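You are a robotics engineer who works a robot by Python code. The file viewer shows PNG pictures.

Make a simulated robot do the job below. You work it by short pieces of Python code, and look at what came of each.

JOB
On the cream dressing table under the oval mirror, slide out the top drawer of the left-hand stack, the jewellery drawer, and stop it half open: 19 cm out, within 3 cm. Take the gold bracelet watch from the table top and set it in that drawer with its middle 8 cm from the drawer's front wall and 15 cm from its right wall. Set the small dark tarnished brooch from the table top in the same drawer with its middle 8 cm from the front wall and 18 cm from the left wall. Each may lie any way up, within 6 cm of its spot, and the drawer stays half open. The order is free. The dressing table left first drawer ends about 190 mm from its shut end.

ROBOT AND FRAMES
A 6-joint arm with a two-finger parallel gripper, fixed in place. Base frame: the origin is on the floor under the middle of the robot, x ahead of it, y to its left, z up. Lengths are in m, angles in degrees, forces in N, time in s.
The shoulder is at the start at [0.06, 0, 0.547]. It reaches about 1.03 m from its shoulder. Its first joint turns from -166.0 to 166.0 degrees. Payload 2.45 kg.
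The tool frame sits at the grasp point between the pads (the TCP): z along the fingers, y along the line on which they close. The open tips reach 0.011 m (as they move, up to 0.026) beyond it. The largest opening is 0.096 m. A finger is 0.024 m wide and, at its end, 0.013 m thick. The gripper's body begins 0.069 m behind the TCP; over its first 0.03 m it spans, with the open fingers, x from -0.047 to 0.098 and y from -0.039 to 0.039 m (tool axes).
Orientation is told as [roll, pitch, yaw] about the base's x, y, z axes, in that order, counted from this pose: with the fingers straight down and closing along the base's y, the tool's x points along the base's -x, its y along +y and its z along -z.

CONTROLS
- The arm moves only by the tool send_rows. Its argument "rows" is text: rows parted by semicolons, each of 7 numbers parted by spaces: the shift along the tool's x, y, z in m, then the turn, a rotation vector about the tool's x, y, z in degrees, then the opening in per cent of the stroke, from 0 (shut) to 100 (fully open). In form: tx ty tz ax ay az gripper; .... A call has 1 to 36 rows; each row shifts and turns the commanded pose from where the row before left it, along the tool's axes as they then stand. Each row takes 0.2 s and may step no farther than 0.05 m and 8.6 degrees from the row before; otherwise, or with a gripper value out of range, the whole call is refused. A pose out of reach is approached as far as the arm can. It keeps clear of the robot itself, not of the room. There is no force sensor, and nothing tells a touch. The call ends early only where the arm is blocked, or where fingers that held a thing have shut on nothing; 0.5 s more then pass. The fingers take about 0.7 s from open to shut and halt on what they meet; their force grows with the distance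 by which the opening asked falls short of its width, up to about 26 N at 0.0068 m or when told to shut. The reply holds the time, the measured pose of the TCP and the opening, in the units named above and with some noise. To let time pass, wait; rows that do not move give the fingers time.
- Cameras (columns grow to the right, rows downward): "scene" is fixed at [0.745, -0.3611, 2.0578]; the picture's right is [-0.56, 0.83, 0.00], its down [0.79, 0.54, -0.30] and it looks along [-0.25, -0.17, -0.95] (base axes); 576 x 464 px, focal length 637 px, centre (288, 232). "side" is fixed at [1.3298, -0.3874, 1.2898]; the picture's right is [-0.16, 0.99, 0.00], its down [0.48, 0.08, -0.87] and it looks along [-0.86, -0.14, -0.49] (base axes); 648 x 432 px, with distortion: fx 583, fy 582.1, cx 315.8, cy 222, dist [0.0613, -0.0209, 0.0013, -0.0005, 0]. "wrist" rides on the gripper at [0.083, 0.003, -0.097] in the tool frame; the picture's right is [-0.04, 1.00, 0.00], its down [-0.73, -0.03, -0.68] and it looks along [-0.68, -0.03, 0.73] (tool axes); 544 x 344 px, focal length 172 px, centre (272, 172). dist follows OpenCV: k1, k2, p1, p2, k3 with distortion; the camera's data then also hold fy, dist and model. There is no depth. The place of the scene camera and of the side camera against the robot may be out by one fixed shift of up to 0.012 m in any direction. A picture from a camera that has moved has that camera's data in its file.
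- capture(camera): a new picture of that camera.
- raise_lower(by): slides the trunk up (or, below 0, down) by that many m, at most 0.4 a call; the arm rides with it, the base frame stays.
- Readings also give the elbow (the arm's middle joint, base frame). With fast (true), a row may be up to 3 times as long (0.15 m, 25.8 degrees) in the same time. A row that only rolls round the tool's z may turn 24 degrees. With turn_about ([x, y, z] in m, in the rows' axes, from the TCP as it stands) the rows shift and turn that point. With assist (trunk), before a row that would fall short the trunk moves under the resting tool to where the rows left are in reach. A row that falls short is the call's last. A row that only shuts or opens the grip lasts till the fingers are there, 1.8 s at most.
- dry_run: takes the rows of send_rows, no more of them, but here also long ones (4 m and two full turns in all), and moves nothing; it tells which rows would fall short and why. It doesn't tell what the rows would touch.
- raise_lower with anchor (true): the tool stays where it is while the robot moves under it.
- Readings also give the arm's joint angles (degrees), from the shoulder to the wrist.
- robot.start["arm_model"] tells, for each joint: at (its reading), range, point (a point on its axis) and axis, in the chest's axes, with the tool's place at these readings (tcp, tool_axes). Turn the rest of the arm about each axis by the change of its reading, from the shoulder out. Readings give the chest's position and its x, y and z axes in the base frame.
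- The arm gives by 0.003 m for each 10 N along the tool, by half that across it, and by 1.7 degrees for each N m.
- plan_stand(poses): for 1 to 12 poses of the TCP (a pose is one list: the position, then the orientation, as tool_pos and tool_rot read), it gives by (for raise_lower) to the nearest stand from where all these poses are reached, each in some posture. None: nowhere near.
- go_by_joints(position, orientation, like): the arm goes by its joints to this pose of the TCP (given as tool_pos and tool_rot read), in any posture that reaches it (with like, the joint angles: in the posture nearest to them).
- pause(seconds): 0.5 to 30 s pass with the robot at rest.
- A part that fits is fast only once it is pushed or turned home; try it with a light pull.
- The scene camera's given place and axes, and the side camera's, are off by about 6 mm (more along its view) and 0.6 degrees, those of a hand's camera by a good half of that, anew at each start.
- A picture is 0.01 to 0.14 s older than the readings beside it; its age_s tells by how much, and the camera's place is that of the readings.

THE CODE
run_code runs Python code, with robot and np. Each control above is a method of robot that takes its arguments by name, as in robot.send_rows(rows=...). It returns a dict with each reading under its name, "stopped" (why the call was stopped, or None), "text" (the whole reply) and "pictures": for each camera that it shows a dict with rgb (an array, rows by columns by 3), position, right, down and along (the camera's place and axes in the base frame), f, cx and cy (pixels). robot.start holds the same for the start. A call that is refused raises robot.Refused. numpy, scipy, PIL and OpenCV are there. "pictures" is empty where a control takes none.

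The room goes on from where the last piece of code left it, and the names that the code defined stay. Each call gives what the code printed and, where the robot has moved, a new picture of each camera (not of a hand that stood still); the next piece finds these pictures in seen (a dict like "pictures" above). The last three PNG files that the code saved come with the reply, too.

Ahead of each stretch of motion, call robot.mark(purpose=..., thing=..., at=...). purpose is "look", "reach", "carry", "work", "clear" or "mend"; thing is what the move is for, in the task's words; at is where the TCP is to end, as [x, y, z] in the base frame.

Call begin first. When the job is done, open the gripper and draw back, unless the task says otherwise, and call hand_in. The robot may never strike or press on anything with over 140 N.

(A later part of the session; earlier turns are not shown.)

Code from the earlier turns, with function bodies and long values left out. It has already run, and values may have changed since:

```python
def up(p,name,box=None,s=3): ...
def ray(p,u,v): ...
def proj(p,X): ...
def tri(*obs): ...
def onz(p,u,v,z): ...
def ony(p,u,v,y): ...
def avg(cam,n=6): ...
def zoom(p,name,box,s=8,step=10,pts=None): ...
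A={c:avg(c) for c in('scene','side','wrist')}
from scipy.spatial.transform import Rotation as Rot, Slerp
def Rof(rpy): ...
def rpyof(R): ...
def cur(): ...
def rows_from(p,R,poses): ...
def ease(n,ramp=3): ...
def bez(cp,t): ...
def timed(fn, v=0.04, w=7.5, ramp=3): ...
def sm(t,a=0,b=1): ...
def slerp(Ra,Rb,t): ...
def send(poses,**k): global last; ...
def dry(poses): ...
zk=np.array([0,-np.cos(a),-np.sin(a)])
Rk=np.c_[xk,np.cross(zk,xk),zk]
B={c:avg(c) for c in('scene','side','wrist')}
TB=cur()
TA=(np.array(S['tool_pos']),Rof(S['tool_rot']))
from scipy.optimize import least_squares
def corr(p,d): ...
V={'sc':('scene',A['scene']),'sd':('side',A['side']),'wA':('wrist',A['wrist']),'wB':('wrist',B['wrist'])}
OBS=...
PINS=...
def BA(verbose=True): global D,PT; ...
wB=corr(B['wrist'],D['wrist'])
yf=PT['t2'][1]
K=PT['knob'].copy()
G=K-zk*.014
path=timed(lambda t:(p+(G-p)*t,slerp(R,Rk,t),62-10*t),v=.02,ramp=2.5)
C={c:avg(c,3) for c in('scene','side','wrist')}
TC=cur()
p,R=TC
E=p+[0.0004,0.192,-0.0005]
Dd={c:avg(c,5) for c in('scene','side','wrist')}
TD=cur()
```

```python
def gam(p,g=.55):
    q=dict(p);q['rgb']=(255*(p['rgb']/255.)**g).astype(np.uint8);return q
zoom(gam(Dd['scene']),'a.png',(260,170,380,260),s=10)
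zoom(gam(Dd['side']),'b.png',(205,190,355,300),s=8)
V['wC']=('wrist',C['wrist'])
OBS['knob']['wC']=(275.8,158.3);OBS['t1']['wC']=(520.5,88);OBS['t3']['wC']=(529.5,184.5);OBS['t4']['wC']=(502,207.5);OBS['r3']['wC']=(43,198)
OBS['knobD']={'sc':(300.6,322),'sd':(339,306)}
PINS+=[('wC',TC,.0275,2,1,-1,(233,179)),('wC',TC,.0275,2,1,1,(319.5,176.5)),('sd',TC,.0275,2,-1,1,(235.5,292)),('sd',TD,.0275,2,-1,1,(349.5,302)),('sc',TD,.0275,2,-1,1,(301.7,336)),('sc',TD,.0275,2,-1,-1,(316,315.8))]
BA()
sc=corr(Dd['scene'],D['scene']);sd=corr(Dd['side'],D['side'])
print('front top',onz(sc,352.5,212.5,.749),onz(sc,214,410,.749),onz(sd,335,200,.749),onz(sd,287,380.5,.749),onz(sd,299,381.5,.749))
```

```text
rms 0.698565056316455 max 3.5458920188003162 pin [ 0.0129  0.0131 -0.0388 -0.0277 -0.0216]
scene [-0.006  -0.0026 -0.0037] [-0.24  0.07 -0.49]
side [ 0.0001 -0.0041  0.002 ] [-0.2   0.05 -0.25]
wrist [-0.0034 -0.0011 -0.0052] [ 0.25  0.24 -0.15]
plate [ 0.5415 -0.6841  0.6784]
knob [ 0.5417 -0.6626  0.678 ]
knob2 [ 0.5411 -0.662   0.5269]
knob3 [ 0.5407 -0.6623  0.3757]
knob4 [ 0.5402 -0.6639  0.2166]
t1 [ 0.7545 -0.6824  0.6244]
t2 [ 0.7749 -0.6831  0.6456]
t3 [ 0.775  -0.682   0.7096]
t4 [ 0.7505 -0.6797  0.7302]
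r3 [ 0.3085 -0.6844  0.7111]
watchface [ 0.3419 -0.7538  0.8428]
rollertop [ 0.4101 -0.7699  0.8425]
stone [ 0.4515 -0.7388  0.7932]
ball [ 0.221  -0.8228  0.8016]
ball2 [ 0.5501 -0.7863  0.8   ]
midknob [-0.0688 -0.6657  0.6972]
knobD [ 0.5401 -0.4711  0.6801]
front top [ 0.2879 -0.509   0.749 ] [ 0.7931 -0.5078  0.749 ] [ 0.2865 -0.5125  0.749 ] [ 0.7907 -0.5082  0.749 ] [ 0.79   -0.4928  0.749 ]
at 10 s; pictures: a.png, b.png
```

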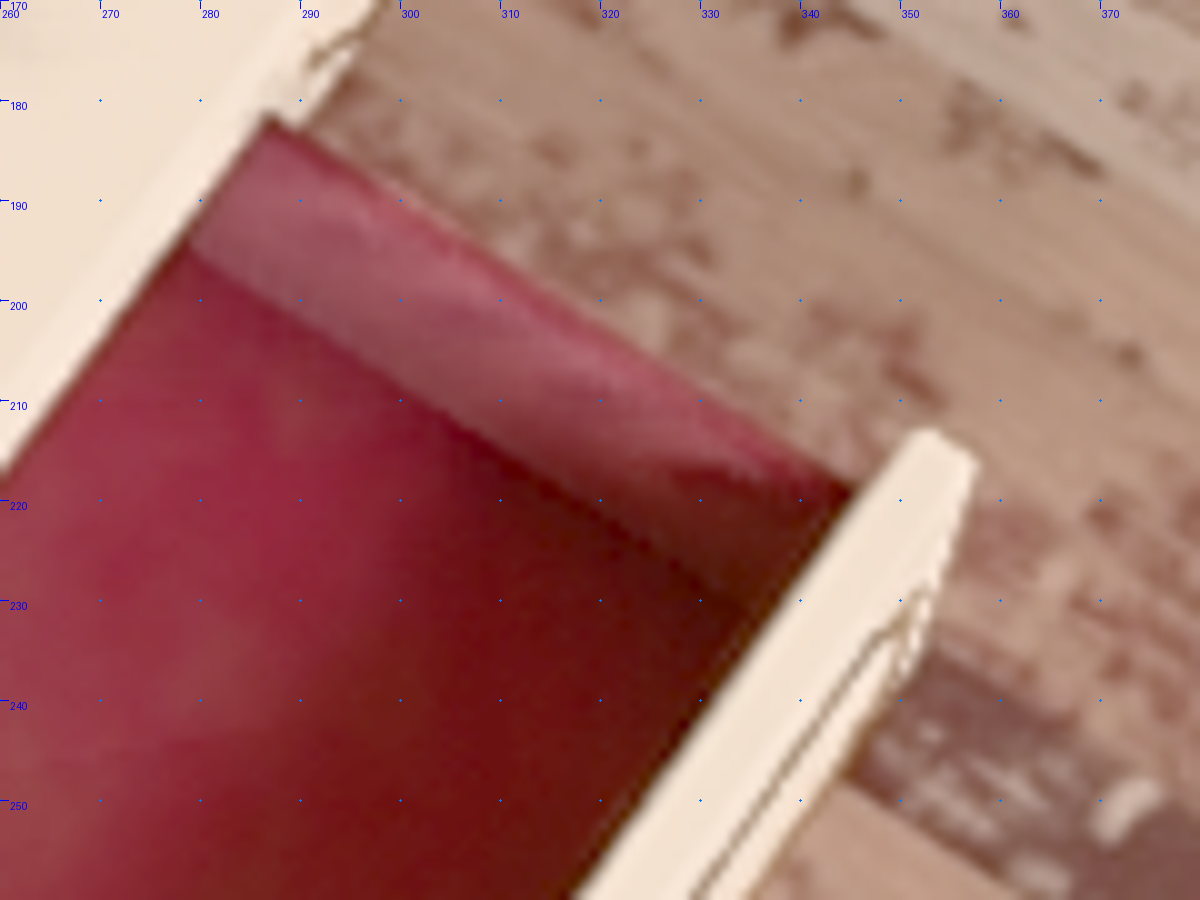

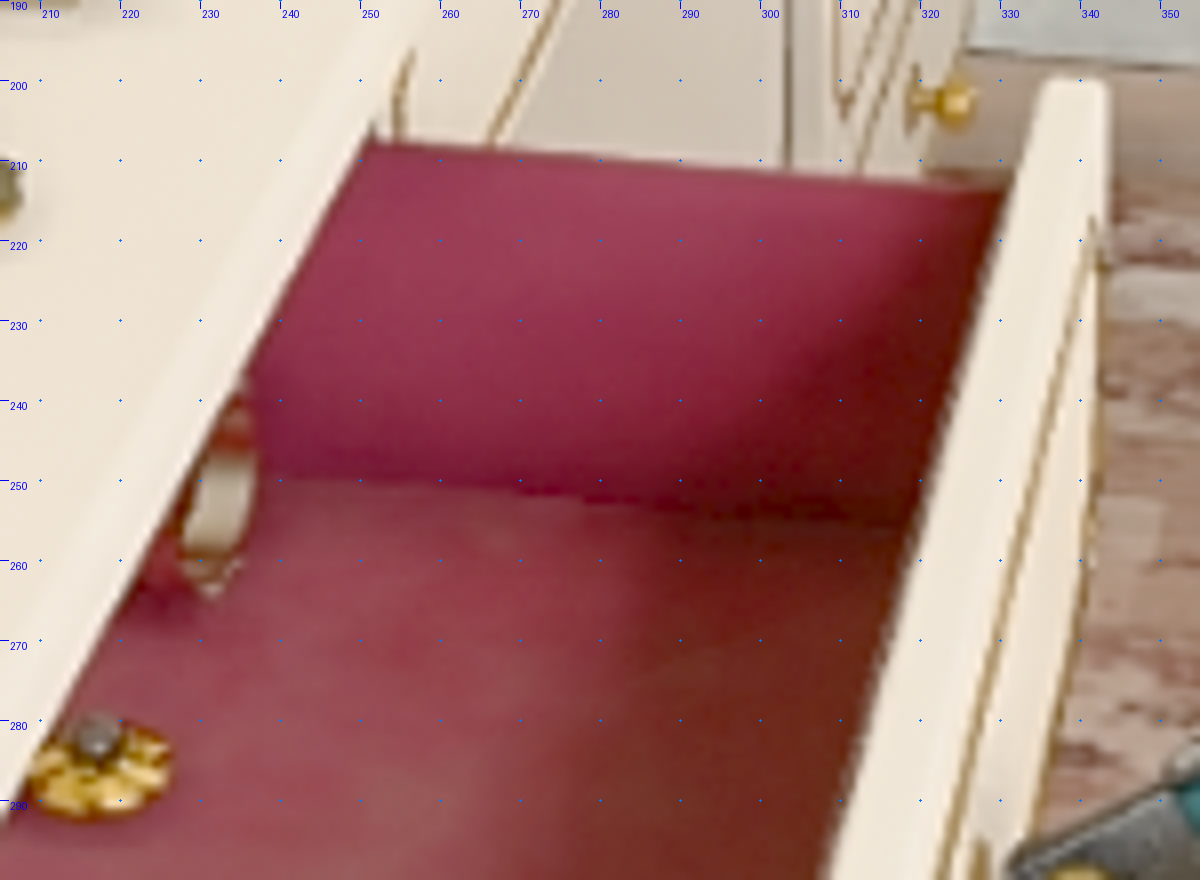

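```python
for n in OBS: OBS[n].pop('wC',None)
BA()
sc=corr(Dd['scene'],D['scene']);sd=corr(Dd['side'],D['side'])
def xz(a,b):
    o1,d1=ray(sc,*a);o2,d2=ray(sd,*b)
    t=np.linalg.solve(np.c_[d1[[0,2]],-d2[[0,2]]],(o2-o1)[[0,2]]);return (o1+d1*t[0]).round(4),(o2+d2*t[1]).round(4)
print('right foot',xz((300,208.6),(280,252.3)),xz((279,195.3),(245,249.7)))
print('right top',xz((320,202.7),(300,211)))
print('left top inner',xz((190,380),(230,380.3)))
for uv in[(217,287),(201,317),(183,352),(225,263)]: print(onz(sd,*uv,.628))
print('table edge',onz(sc,260,217,.772),onz(sc,160,351,.772),onz(sd,238,231,.757),onz(sd,165,368,.757))
print('roller bottom',tri((sc,221.5,186),(sd,190,204)))
zoom(sc,'a.png',(205,140,265,220),s=14,step=5)
zoom(sd,'b.png',(172,150,232,225),s=14,step=5)
```

```text
rms 0.5369688128990534 max 3.4445226778466065 pin [ 0.0135  0.0133 -0.0369 -0.0256 -0.0197]
scene [-0.0046 -0.0042 -0.0071] [-0.25 -0.03 -0.28]
side [-0.0027 -0.0043 -0.0008] [-0.26  0.13  0.01]
wrist [-0.0029 -0.0033 -0.0045] [ 0.02  0.01 -0.15]
plate [ 0.5411 -0.6868  0.6771]
knob [ 0.541  -0.6649  0.6771]
knob2 [ 0.5411 -0.6649  0.5253]
knob3 [ 0.541  -0.6656  0.3738]
knob4 [ 0.541  -0.6671  0.215 ]
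t1 [ 0.7545 -0.6866  0.6233]
t2 [ 0.7756 -0.6864  0.6445]
t3 [ 0.7752 -0.6858  0.709 ]
t4 [ 0.7516 -0.6835  0.7298]
r3 [ 0.3055 -0.687   0.7093]
watchface [ 0.3402 -0.7554  0.8425]
rollertop [ 0.4087 -0.7719  0.8423]
stone [ 0.4504 -0.741   0.7929]
ball [ 0.219  -0.8244  0.8013]
ball2 [ 0.5492 -0.789   0.8   ]
midknob [-0.0711 -0.6662  0.6956]
knobD [ 0.5403 -0.473   0.6784]
right foot (array([ 0.3074, -0.6325,  0.624 ]), array([ 0.3074, -0.6264,  0.624 ])) (array([ 0.3079, -0.6935,  0.6234]), array([ 0.3079, -0.7027,  0.6234]))
right top (array([ 0.3008, -0.585 ,  0.7243]), array([ 0.3008, -0.5831,  0.7243]))
left top inner (array([ 0.7753, -0.5898,  0.7201]), array([ 0.7753, -0.5926,  0.7201]))
[ 0.4533 -0.719   0.628 ]
[ 0.5449 -0.7198  0.628 ]
[ 0.6363 -0.7196  0.628 ]
[ 0.3706 -0.7278  0.628 ]
table edge [ 0.417  -0.6649  0.772 ] [ 0.7631 -0.6652  0.772 ] [ 0.4519 -0.6693  0.757 ] [ 0.8022 -0.6681  0.757 ]
roller bottom (array([ 0.409 , -0.772 ,  0.7814]), [0.0001, 0.0001])
at 10 s; pictures: a.png, b.png
```

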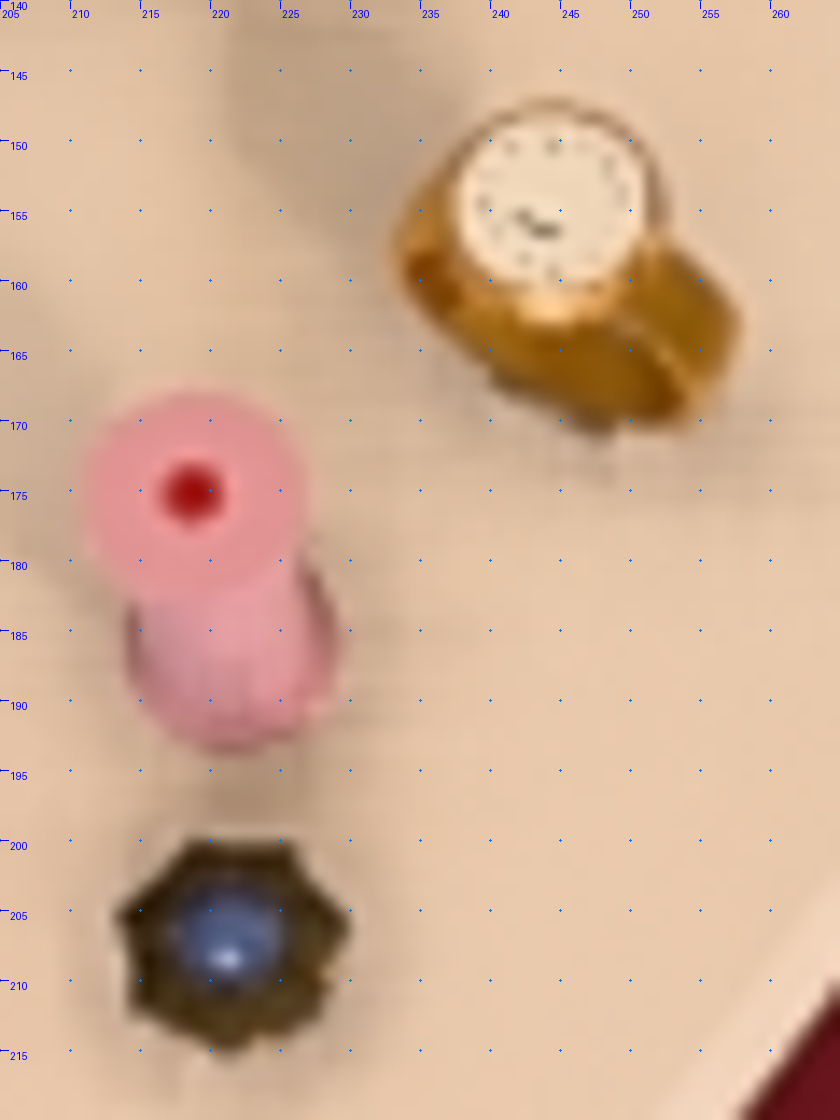

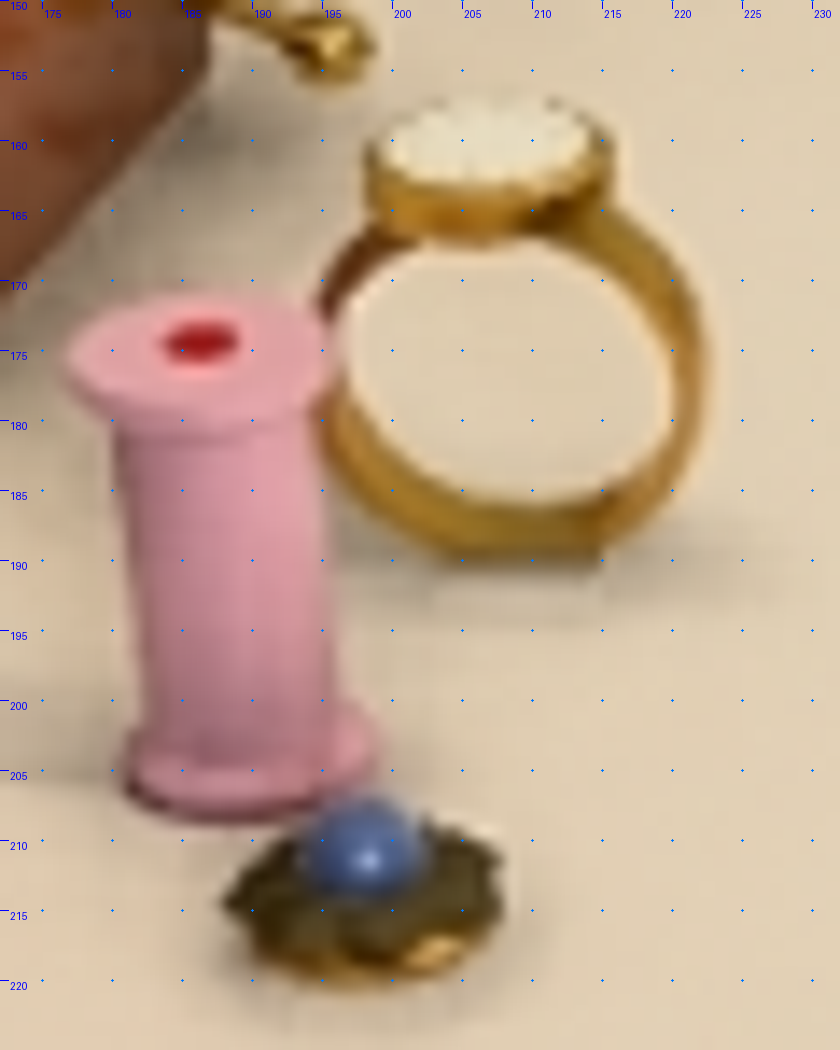

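```python
def Rht(h,th):
    h,th=np.radians([h,th]);u=np.array([np.cos(h),np.sin(h),0]);z=u*np.sin(th)-np.array([0,0,np.cos(th)]);x=-u*np.cos(th)-np.array([0,0,np.sin(th)])
    return np.c_[x,np.cross(z,x),z]
ZT=.778;ZF=.624
BR=np.array([.4504,-.741,ZT]);WA=np.array([.3402,-.7554,.838])
def tcp_corner(c,R): return np.array(c)-R@[.012,0,.026]
def ps(p,R): return robot.plan_stand(poses=[[float(x) for x in list(p)+list(rpyof(R))]])['text']
for h,th in[(-95,42),(-100,43),(-100,45),(-100,47),(-105,46),(-105,48),(-105,50)]:
    R=Rht(h,th);g=tcp_corner(BR+[0,0,.002],R);print(h,th,ps(g,R),ps(g-R[:,2]*.04,R))
for th in(32,34,36,38,40):
    R=Rht(-90,th);print('watch',th,ps(WA-R[:,2]*.012,R))
R=Rht(0,42);print(ps(tcp_corner([.595,-.595,ZF],R),R),ps(tcp_corner([.55,-.595,.78],R),R))
R=Rht(0,36);print(ps([.47,-.595,.69],R),ps([.47,-.595,.85],R))
pts=[np.array([WA[0]+s*.008,WA[1]+.026*np.cos(a),ZT+.028+.027*np.sin(a)]) for a in np.linspace(0,6.28,30) for s in(-1,1)]
pts+=[BR+[.015*np.cos(a),.015*np.sin(a),z] for a in np.linspace(0,6.28,20) for z in(0,.008)]
zoom(sc,'a.png',(205,140,265,220),s=12,step=5,pts=pts)
zoom(sd,'b.png',(172,150,232,225),s=12,step=5,pts=pts)
zoom(corr(B['wrist'],D['wrist']),'c.png',(130,190,210,245),s=12,step=5,pts=pts)
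```

```text
-95 42 by: None by: None
-100 43 by: None by: None
-100 45 by: None by: None
-100 47 by: None by: None
-105 46 by: None by: None
-105 48 by: None by: None
-105 50 by: None by: None
watch 32 by: None
watch 34 by: None
watch 36 by: None
watch 38 by: None
watch 40 by: None
by: 0.0 by: None
by: 0.0 by: None
at 10 s; pictures: scene, wrist, side, a.png, b.png, c.png
```

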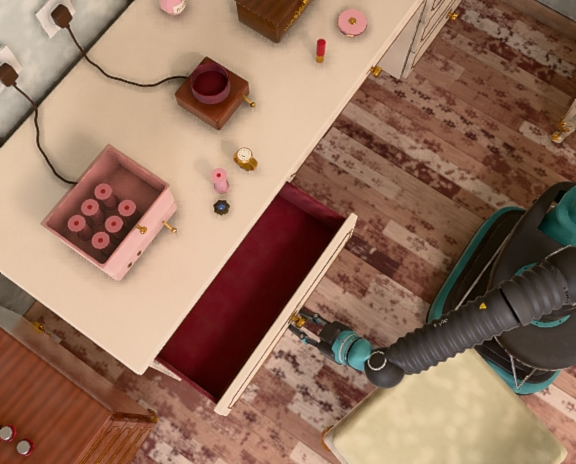

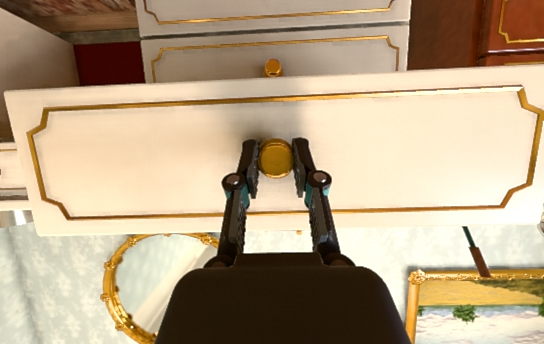

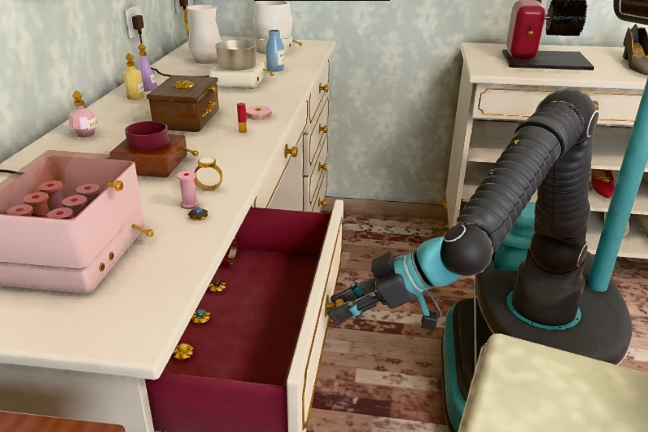

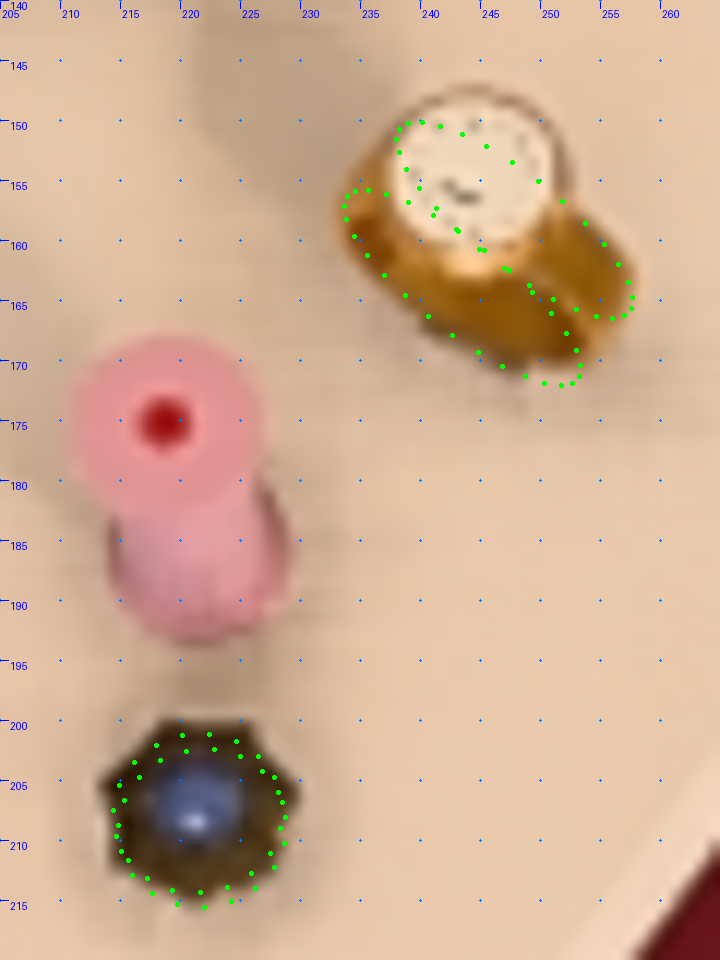

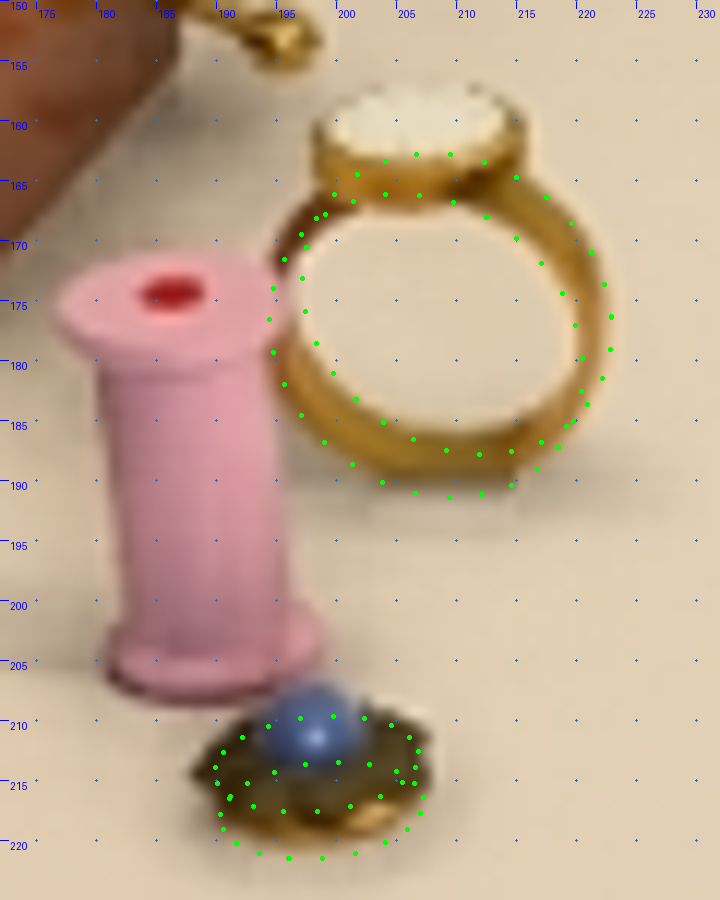

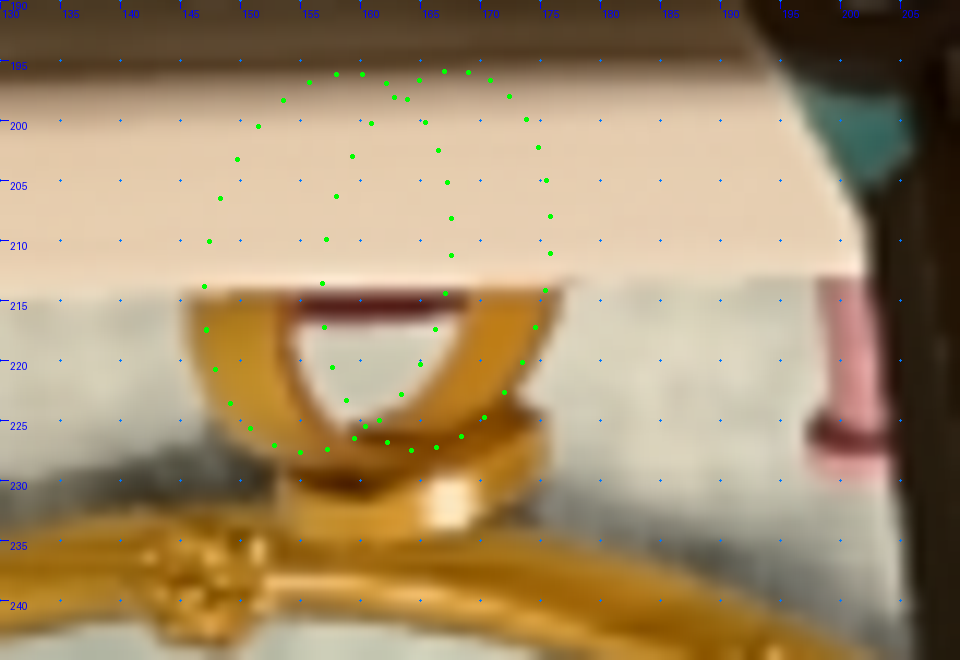

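```python
def wd(p,R,sz=.615): return np.linalg.norm(p-R[:,2]*.2216-[.059,-.0005,sz])
dz=np.array([0,0,.068])
p,R=cur()
for h,th in[(-95,42),(-100,45),(-100,47),(-105,48),(-105,52),(-100,55)]:
    Q=Rht(h,th);g=tcp_corner(BR+[0,0,.002],Q);print(h,th,round(wd(g,Q),4),end=' ');dry([(p+[0,0,.1],R,50),(g-dz,Q,50)])
for th in(34,36,38,40,45):
    Q=Rht(-85,th);g=WA-Q[:,2]*.012;print('watch',th,round(wd(g,Q),4),end=' ');dry([(p+[0,0,.1],R,50),(g-dz,Q,50)])
```

```text
-95 42 0.7956 every row is in reach
-100 45 0.794 every row is in reach
-100 47 0.7875 every row is in reach
-105 48 0.7948 every row is in reach
-105 52 0.783 every row is in reach
-100 55 0.7623 every row is in reach
watch 34 0.798 every row is in reach
watch 36 0.7901 every row is in reach
watch 38 0.7823 every row is in reach
watch 40 0.7745 every row is in reach
watch 45 0.7552 every row is in reach
at 10 s; pictures: scene, wrist, side
```

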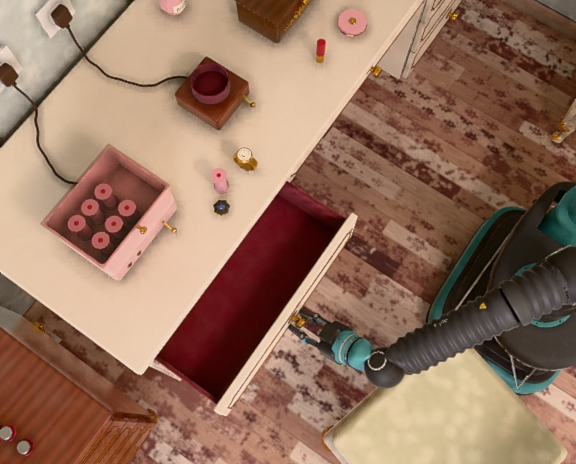

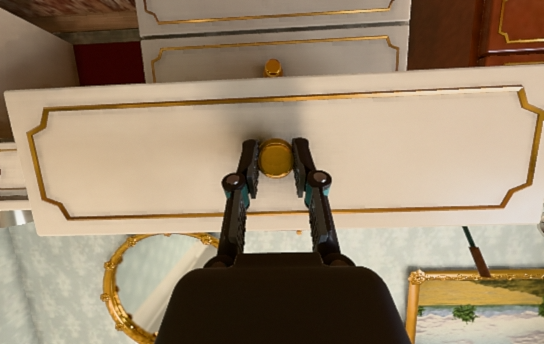

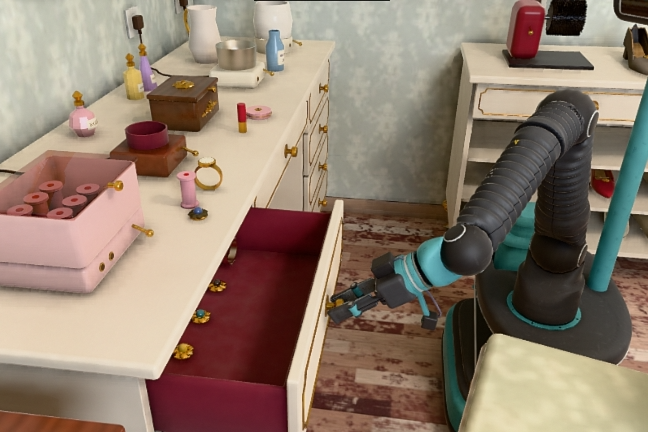

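```python
p,R=cur()
e=p+[0,.022,.022]
robot.mark(purpose='clear',thing='knob of the jewellery drawer',at=[float(x) for x in e+dz])
send([(p,R,50)]+timed(lambda t:(bez([p,p+[0,.018,.006],e],t),R,50),v=.02,ramp=1.5))
last=robot.raise_lower(by=0.067);print(last['text'])
Rb=Rht(-102,48);Gb=tcp_corner(BR+[0,0,.002],Rb);preb=Gb-Rb[:,2]*.05
p,R=cur()
path=timed(lambda t:(bez([p,p+[0,-.01,.08],preb+[.02,.10,.02],preb],t),slerp(R,Rb,t),50),v=.04)
print([q[0].round(3).tolist() for q in path],max(wd(q[0],q[1]) for q in path))
assert last['chest position'][2]>.61 and not last['stopped']
robot.mark(purpose='reach',thing='small dark tarnished brooch',at=[float(x) for x in Gb])
send(path)
E_={c:avg(c,5) for c in('scene','side','wrist')};TE=cur()
zoom(corr(E_['wrist'],D['wrist']),'a.png',(130,80,380,260),s=6)
zoom(E_['side'],'b.png',(160,110,300,240),s=8)
zoom(E_['scene'],'c.png',(190,150,300,260),s=9)
```

```text
clock: 11.1
tool_pos: [0.5414, -0.4389, 0.7074]
tool_rot: [-0.4, -55.3, -89.7]
grip_width: 0.0481
joint angles: [28.0, 18.7, 0.0, 91.5, -61.1, 56.1, 92.0]
elbow: [0.2107, -0.0785, 0.9278]
joints allow a turn about the tool's z of: [80.0, -260.0]
trunk travel left (down, up): [-0.082, 0.068]
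chest position: [-0.001, -0.0006, 0.547]
chest axes: [[1.0, 0.0, -0.0001], [0.0, 1.0, 0.0], [0.0001, 0.0, 1.0]]
clock: 12.5
tool_pos: [0.5426, -0.4397, 0.7735]
tool_rot: [-0.5, -55.3, -89.7]
grip_width: 0.0481
joint angles: [28.1, 18.9, 0.0, 91.5, -61.2, 56.0, 92.2]
elbow: [0.213, -0.0795, 0.995]
trunk travel left (down, up): [-0.149, 0.001]
chest position: [-0.0015, -0.0011, 0.6142]
chest axes: [[1.0, 0.0, -0.0001], [0.0, 1.0, 0.0001], [0.0001, -0.0001, 1.0]]
[[0.542, -0.441, 0.782], [0.54, -0.449, 0.8], [0.532, -0.471, 0.822], [0.521, -0.502, 0.836], [0.509, -0.534, 0.844], [0.497, -0.568, 0.848], [0.485, -0.601, 0.849], [0.475, -0.635, 0.848], [0.467, -0.666, 0.844], [0.462, -0.686, 0.841], [0.46, -0.694, 0.84]] 0.7823458705028319
clock: 15.2
tool_pos: [0.4588, -0.6931, 0.8394]
tool_rot: [0.0, -47.6, -101.9]
grip_width: 0.0481
joint angles: [51.0, 43.1, 0.0, 38.2, -37.9, 69.1, 55.3]
elbow: [0.2605, -0.2415, 0.8895]
joints allow a turn about the tool's z of: [110.0, -220.0]
trunk travel left (down, up): [-0.149, 0.001]
chest position: [-0.0015, -0.0012, 0.6142]
chest axes: [[1.0, 0.0, 0.0], [0.0, 1.0, 0.0002], [0.0, -0.0002, 1.0]]
at 15 s; pictures: scene, wrist, side, a.png, b.png, c.png
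```

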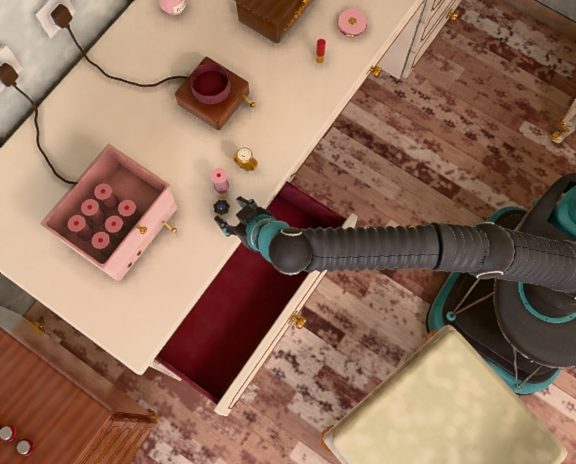

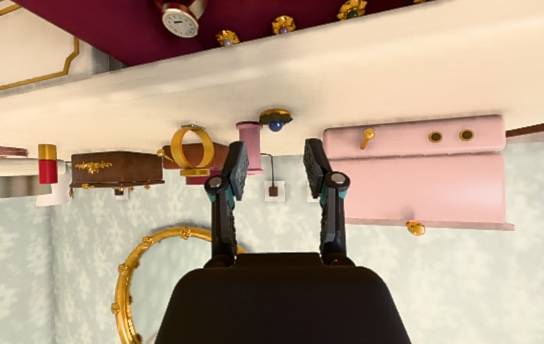

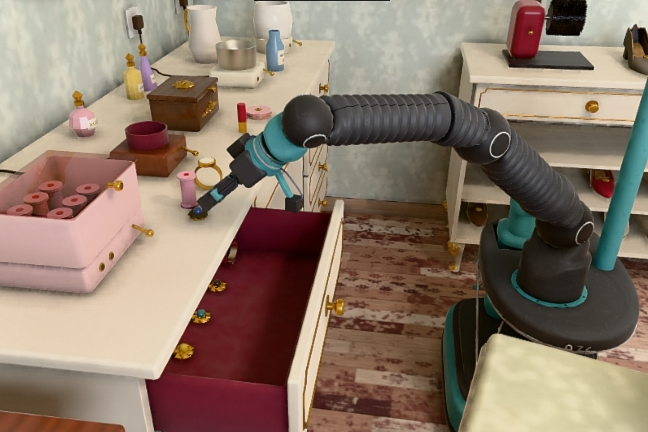

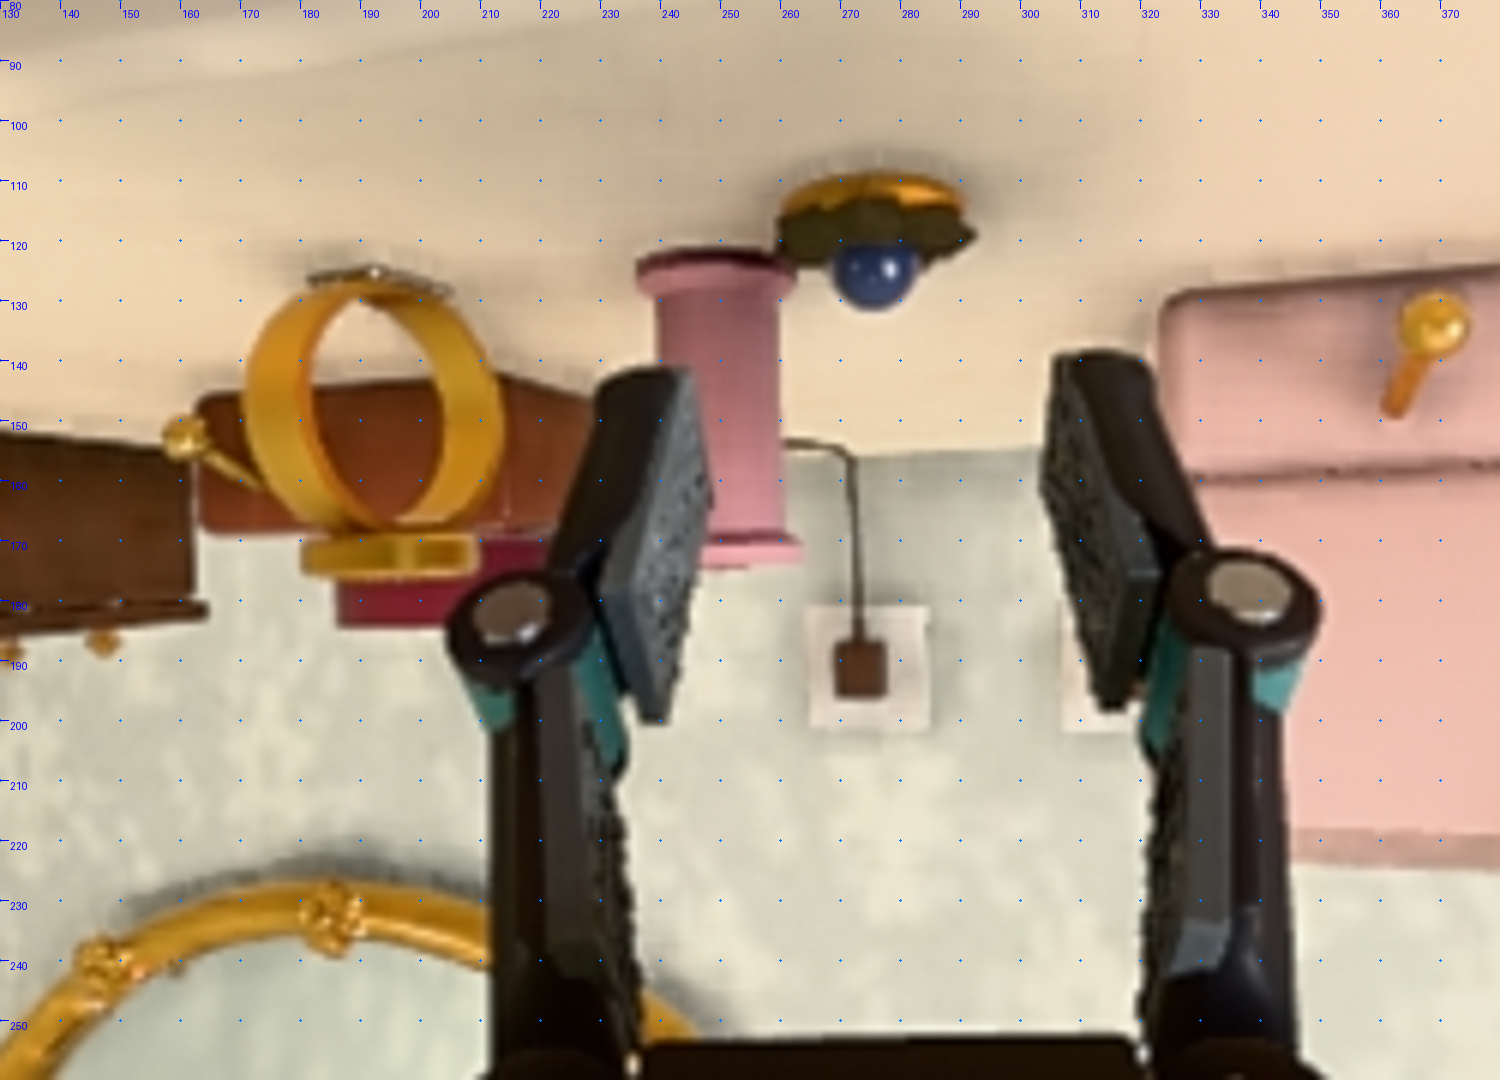

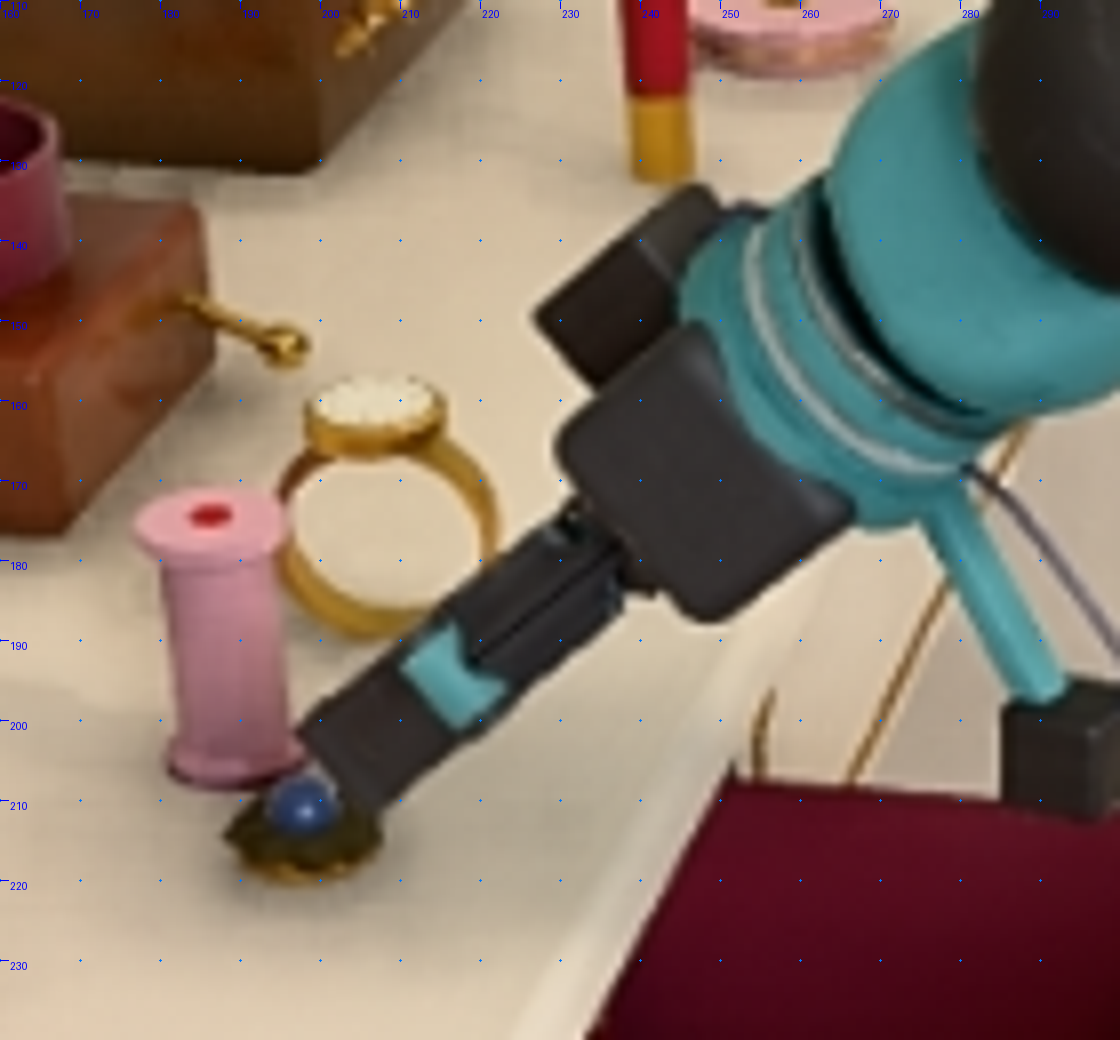

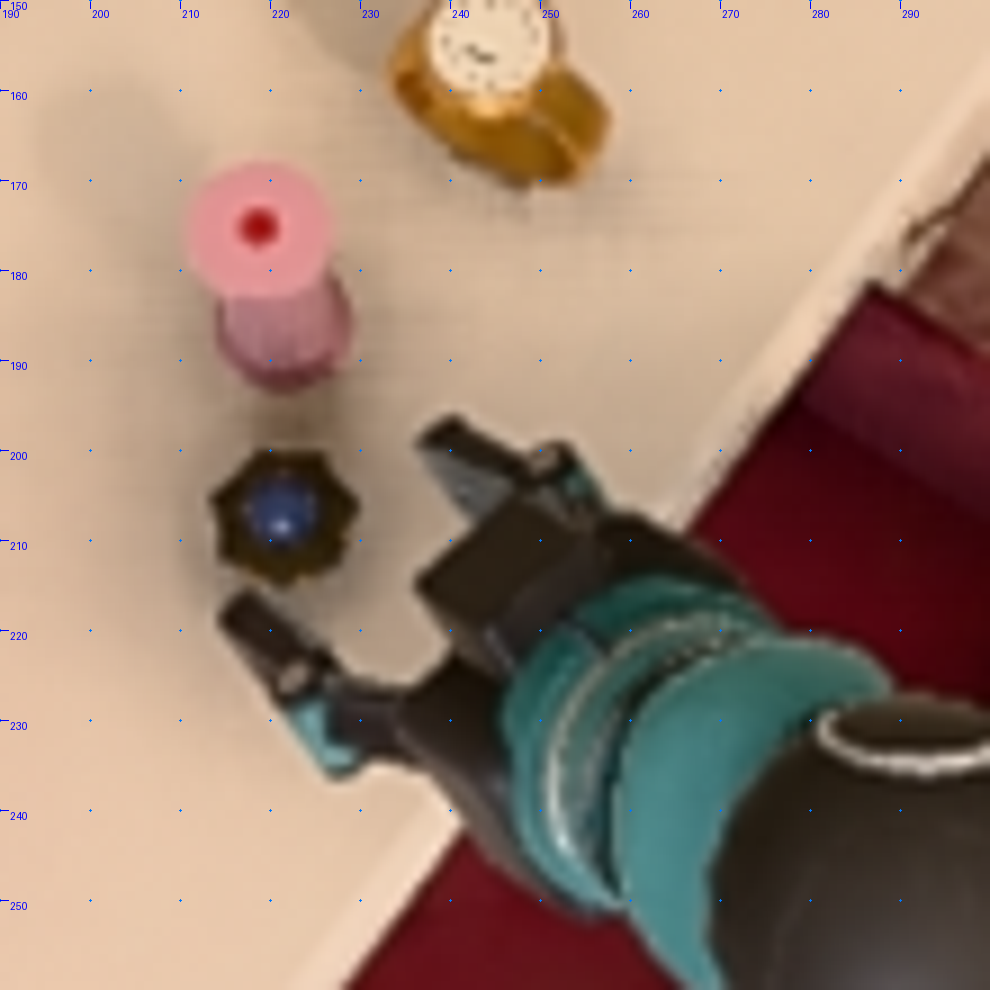

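```python
V['wE']=('wrist',E_['wrist'])
OBS['stone']['wE']=(275.5,125);OBS['watchface']['wE']=(195.3,176);OBS['ball']['wE']=(160.7,153);OBS['ball2']['wE']=(369,133.8)
PINS+=[('wE',TE,.0481,3,1,-1,(215.3,181.8)),('wE',TE,.0481,3,1,1,(338,178.3)),('sc',TE,.0481,3,-1,1,(222.5,225.3)),('sc',TE,.0481,3,-1,-1,(250.3,201))]
BA()
sc=corr(E_['scene'],D['scene']);sd=corr(E_['side'],D['side']);wE=corr(E_['wrist'],D['wrist'])
st=PT['stone']
for z in(.776,.778,.780,.782):
    u=Rb[:,2].copy();u[2]=0;u/=np.linalg.norm(u)
    print(z,proj(wE,np.r_[st[:2],z]-u*.0135).round(1),proj(wE,np.r_[PT['rollertop'][:2],z]-u*.0145).round(1))
pts=[TE[0]+TE[1]@[x,s*.024,z] for s in(-1,1) for x in(-.012,.012) for z in(.0245,0,-.02)]
pts+=[np.r_[st[:2],.779]+[.015*np.cos(a),.015*np.sin(a),z] for a in np.linspace(0,6.28,20) for z in(0,)]
pts+=[np.r_[PT['rollertop'][:2],.779]+[.015*np.cos(a),.015*np.sin(a),z] for a in np.linspace(0,6.28,20) for z in(0,)]
zoom(wE,'a.png',(215,95,335,205),s=11,pts=pts)
zoom(sd,'b.png',(175,170,235,230),s=14,step=5,pts=pts)
```

```text
rms 0.5952858349785933 max 2.6684377654800784 pin [ 0.0134  0.0132 -0.0384 -0.0271 -0.0211 -0.0231]
scene [-0.0052 -0.0039 -0.0044] [-0.28  0.03 -0.36]
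side [-0.0029 -0.0052  0.0014] [-0.28  0.19 -0.13]
wrist [-0.0036 -0.0022 -0.0052] [ 0.04  0.15 -0.09]
plate [ 0.5411 -0.6851  0.6781]
knob [ 0.541  -0.6632  0.6782]
knob2 [ 0.5412 -0.6629  0.5268]
knob3 [ 0.5411 -0.6633  0.3757]
knob4 [ 0.541  -0.6646  0.2174]
t1 [ 0.754  -0.6848  0.6245]
t2 [ 0.7751 -0.6845  0.6457]
t3 [ 0.7747 -0.6841  0.71  ]
t4 [ 0.7507 -0.6814  0.7308]
r3 [ 0.3068 -0.6853  0.7101]
watchface [ 0.3418 -0.754   0.8431]
rollertop [ 0.4094 -0.7703  0.8425]
stone [ 0.4505 -0.7395  0.7923]
ball [ 0.2198 -0.8225  0.8014]
ball2 [ 0.5509 -0.7865  0.7999]
midknob [-0.0694 -0.665   0.6964]
knobD [ 0.5403 -0.4718  0.6798]
0.776 [275.  104.2] [246.4 117.6]
0.778 [275.  106.3] [246.5 119.3]
0.78 [275.1 108.4] [246.5 121. ]
0.782 [275.1 110.5] [246.6 122.8]
at 15 s; pictures: a.png, b.png
```

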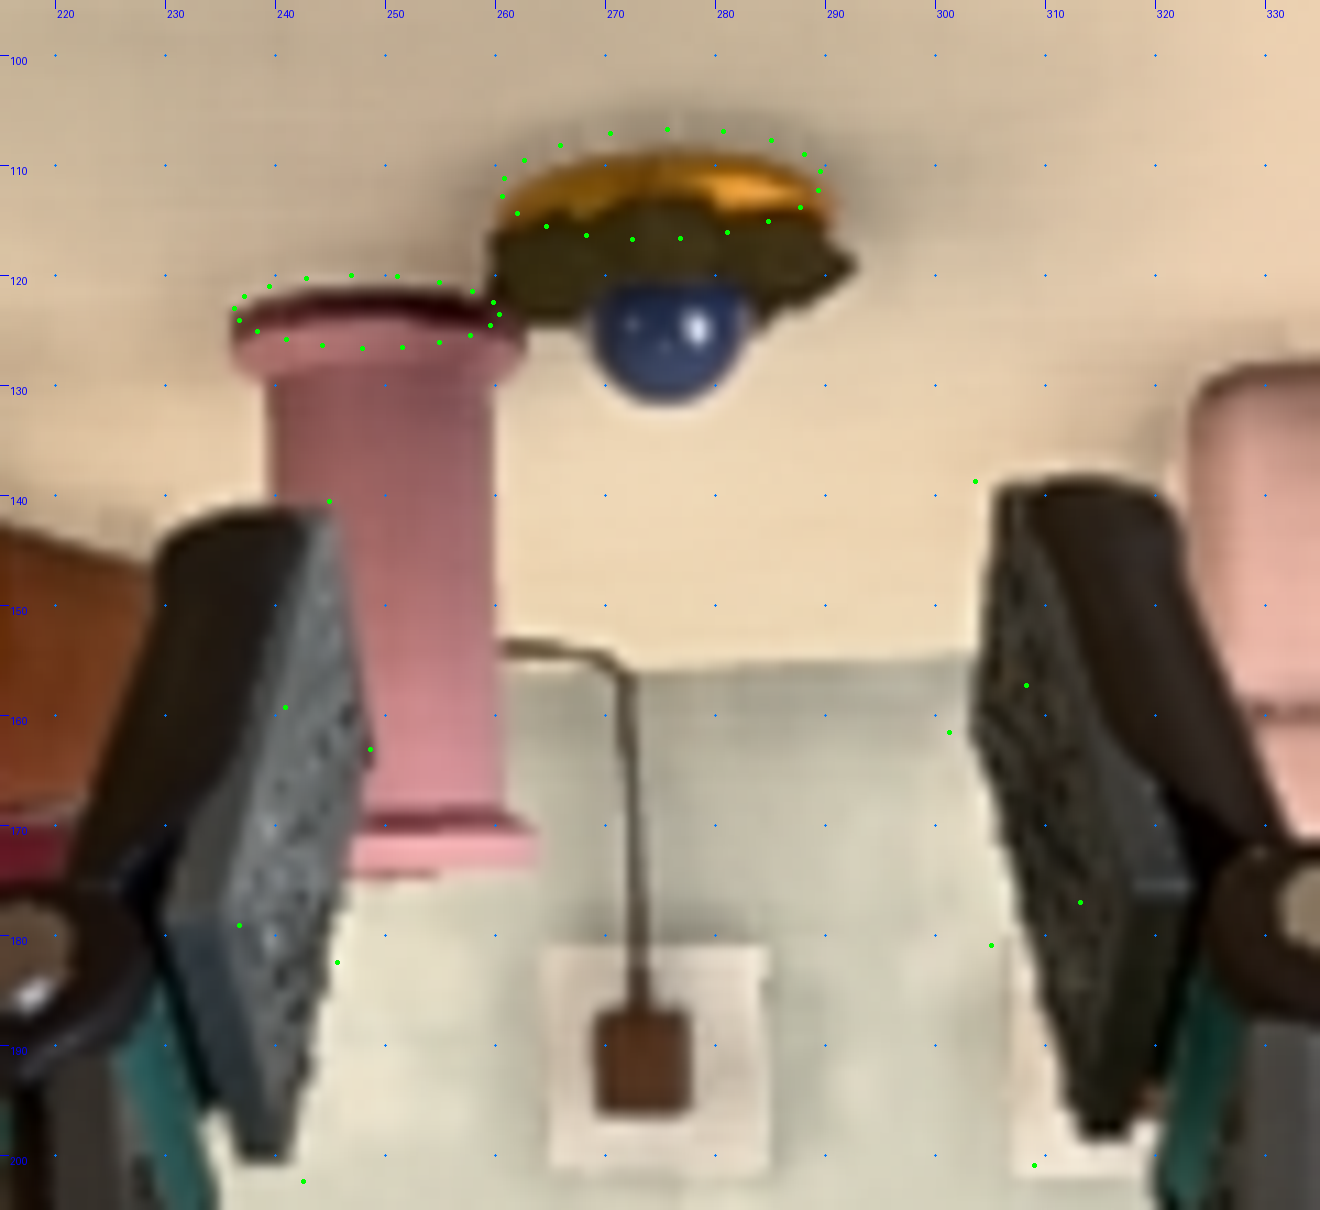

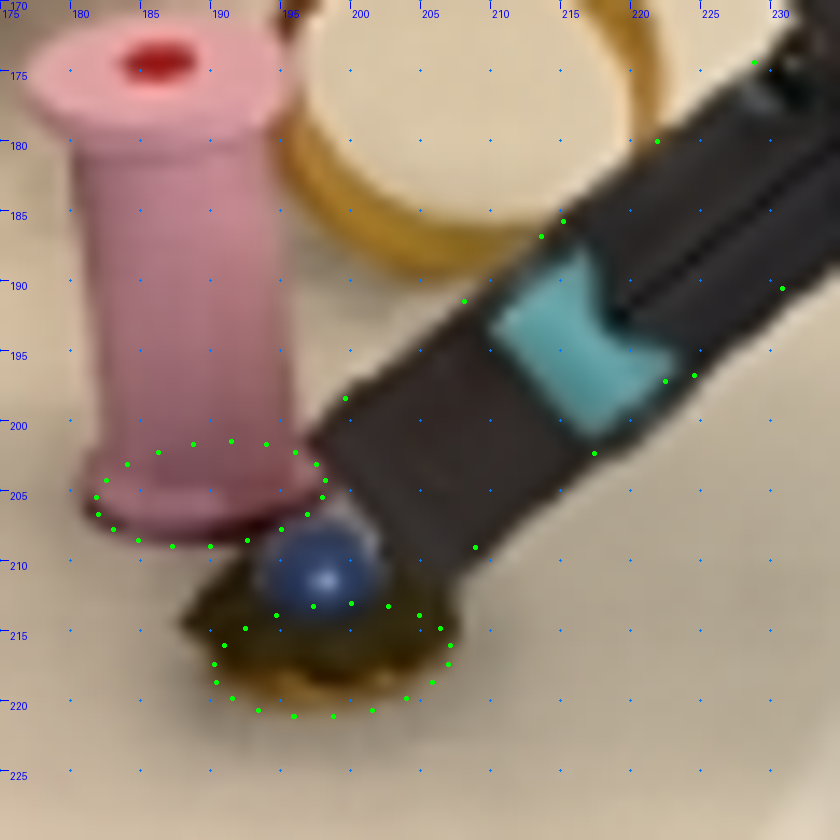

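```python
ZT=.780;BR=np.r_[PT['stone'][:2],ZT]
Gb=tcp_corner(BR+[-.0003,0,.001],Rb)
p,R=cur()
robot.mark(purpose='reach',thing='small dark tarnished brooch',at=[float(x) for x in Gb])
send(timed(lambda t:(p+(Gb-p)*t,slerp(R,Rb,t),50),v=.014,ramp=2.5))
F_={c:avg(c,3) for c in('scene','side','wrist')};TF=cur()
print(Gb,TF[0]+TF[1]@[.012,0,.026])
zoom(F_['wrist'],'a.png',(215,105,335,205),s=10)
zoom(F_['side'],'b.png',(165,165,245,240),s=12,step=5)
zoom(F_['scene'],'c.png',(190,160,270,240),s=12,step=5)
```

```text
clock: 16.8
tool_pos: [0.453, -0.729, 0.8063]
tool_rot: [0.0, -48.3, -101.8]
grip_width: 0.0481
joint angles: [53.0, 47.6, 0.0, 35.1, -37.9, 66.3, 54.7]
elbow: [0.258, -0.265, 0.8673]
joints allow a turn about the tool's z of: [110.0, -220.0]
trunk travel left (down, up): [-0.149, 0.001]
chest position: [-0.0015, -0.0012, 0.6142]
chest axes: [[1.0, 0.0, -0.0001], [0.0, 1.0, 0.0002], [0.0001, -0.0002, 1.0]]
[ 0.45258496 -0.7284928   0.80731513] [ 0.45066265 -0.74018829  0.78004435]
at 17 s; pictures: scene, wrist, side, a.png, b.png, c.png
```

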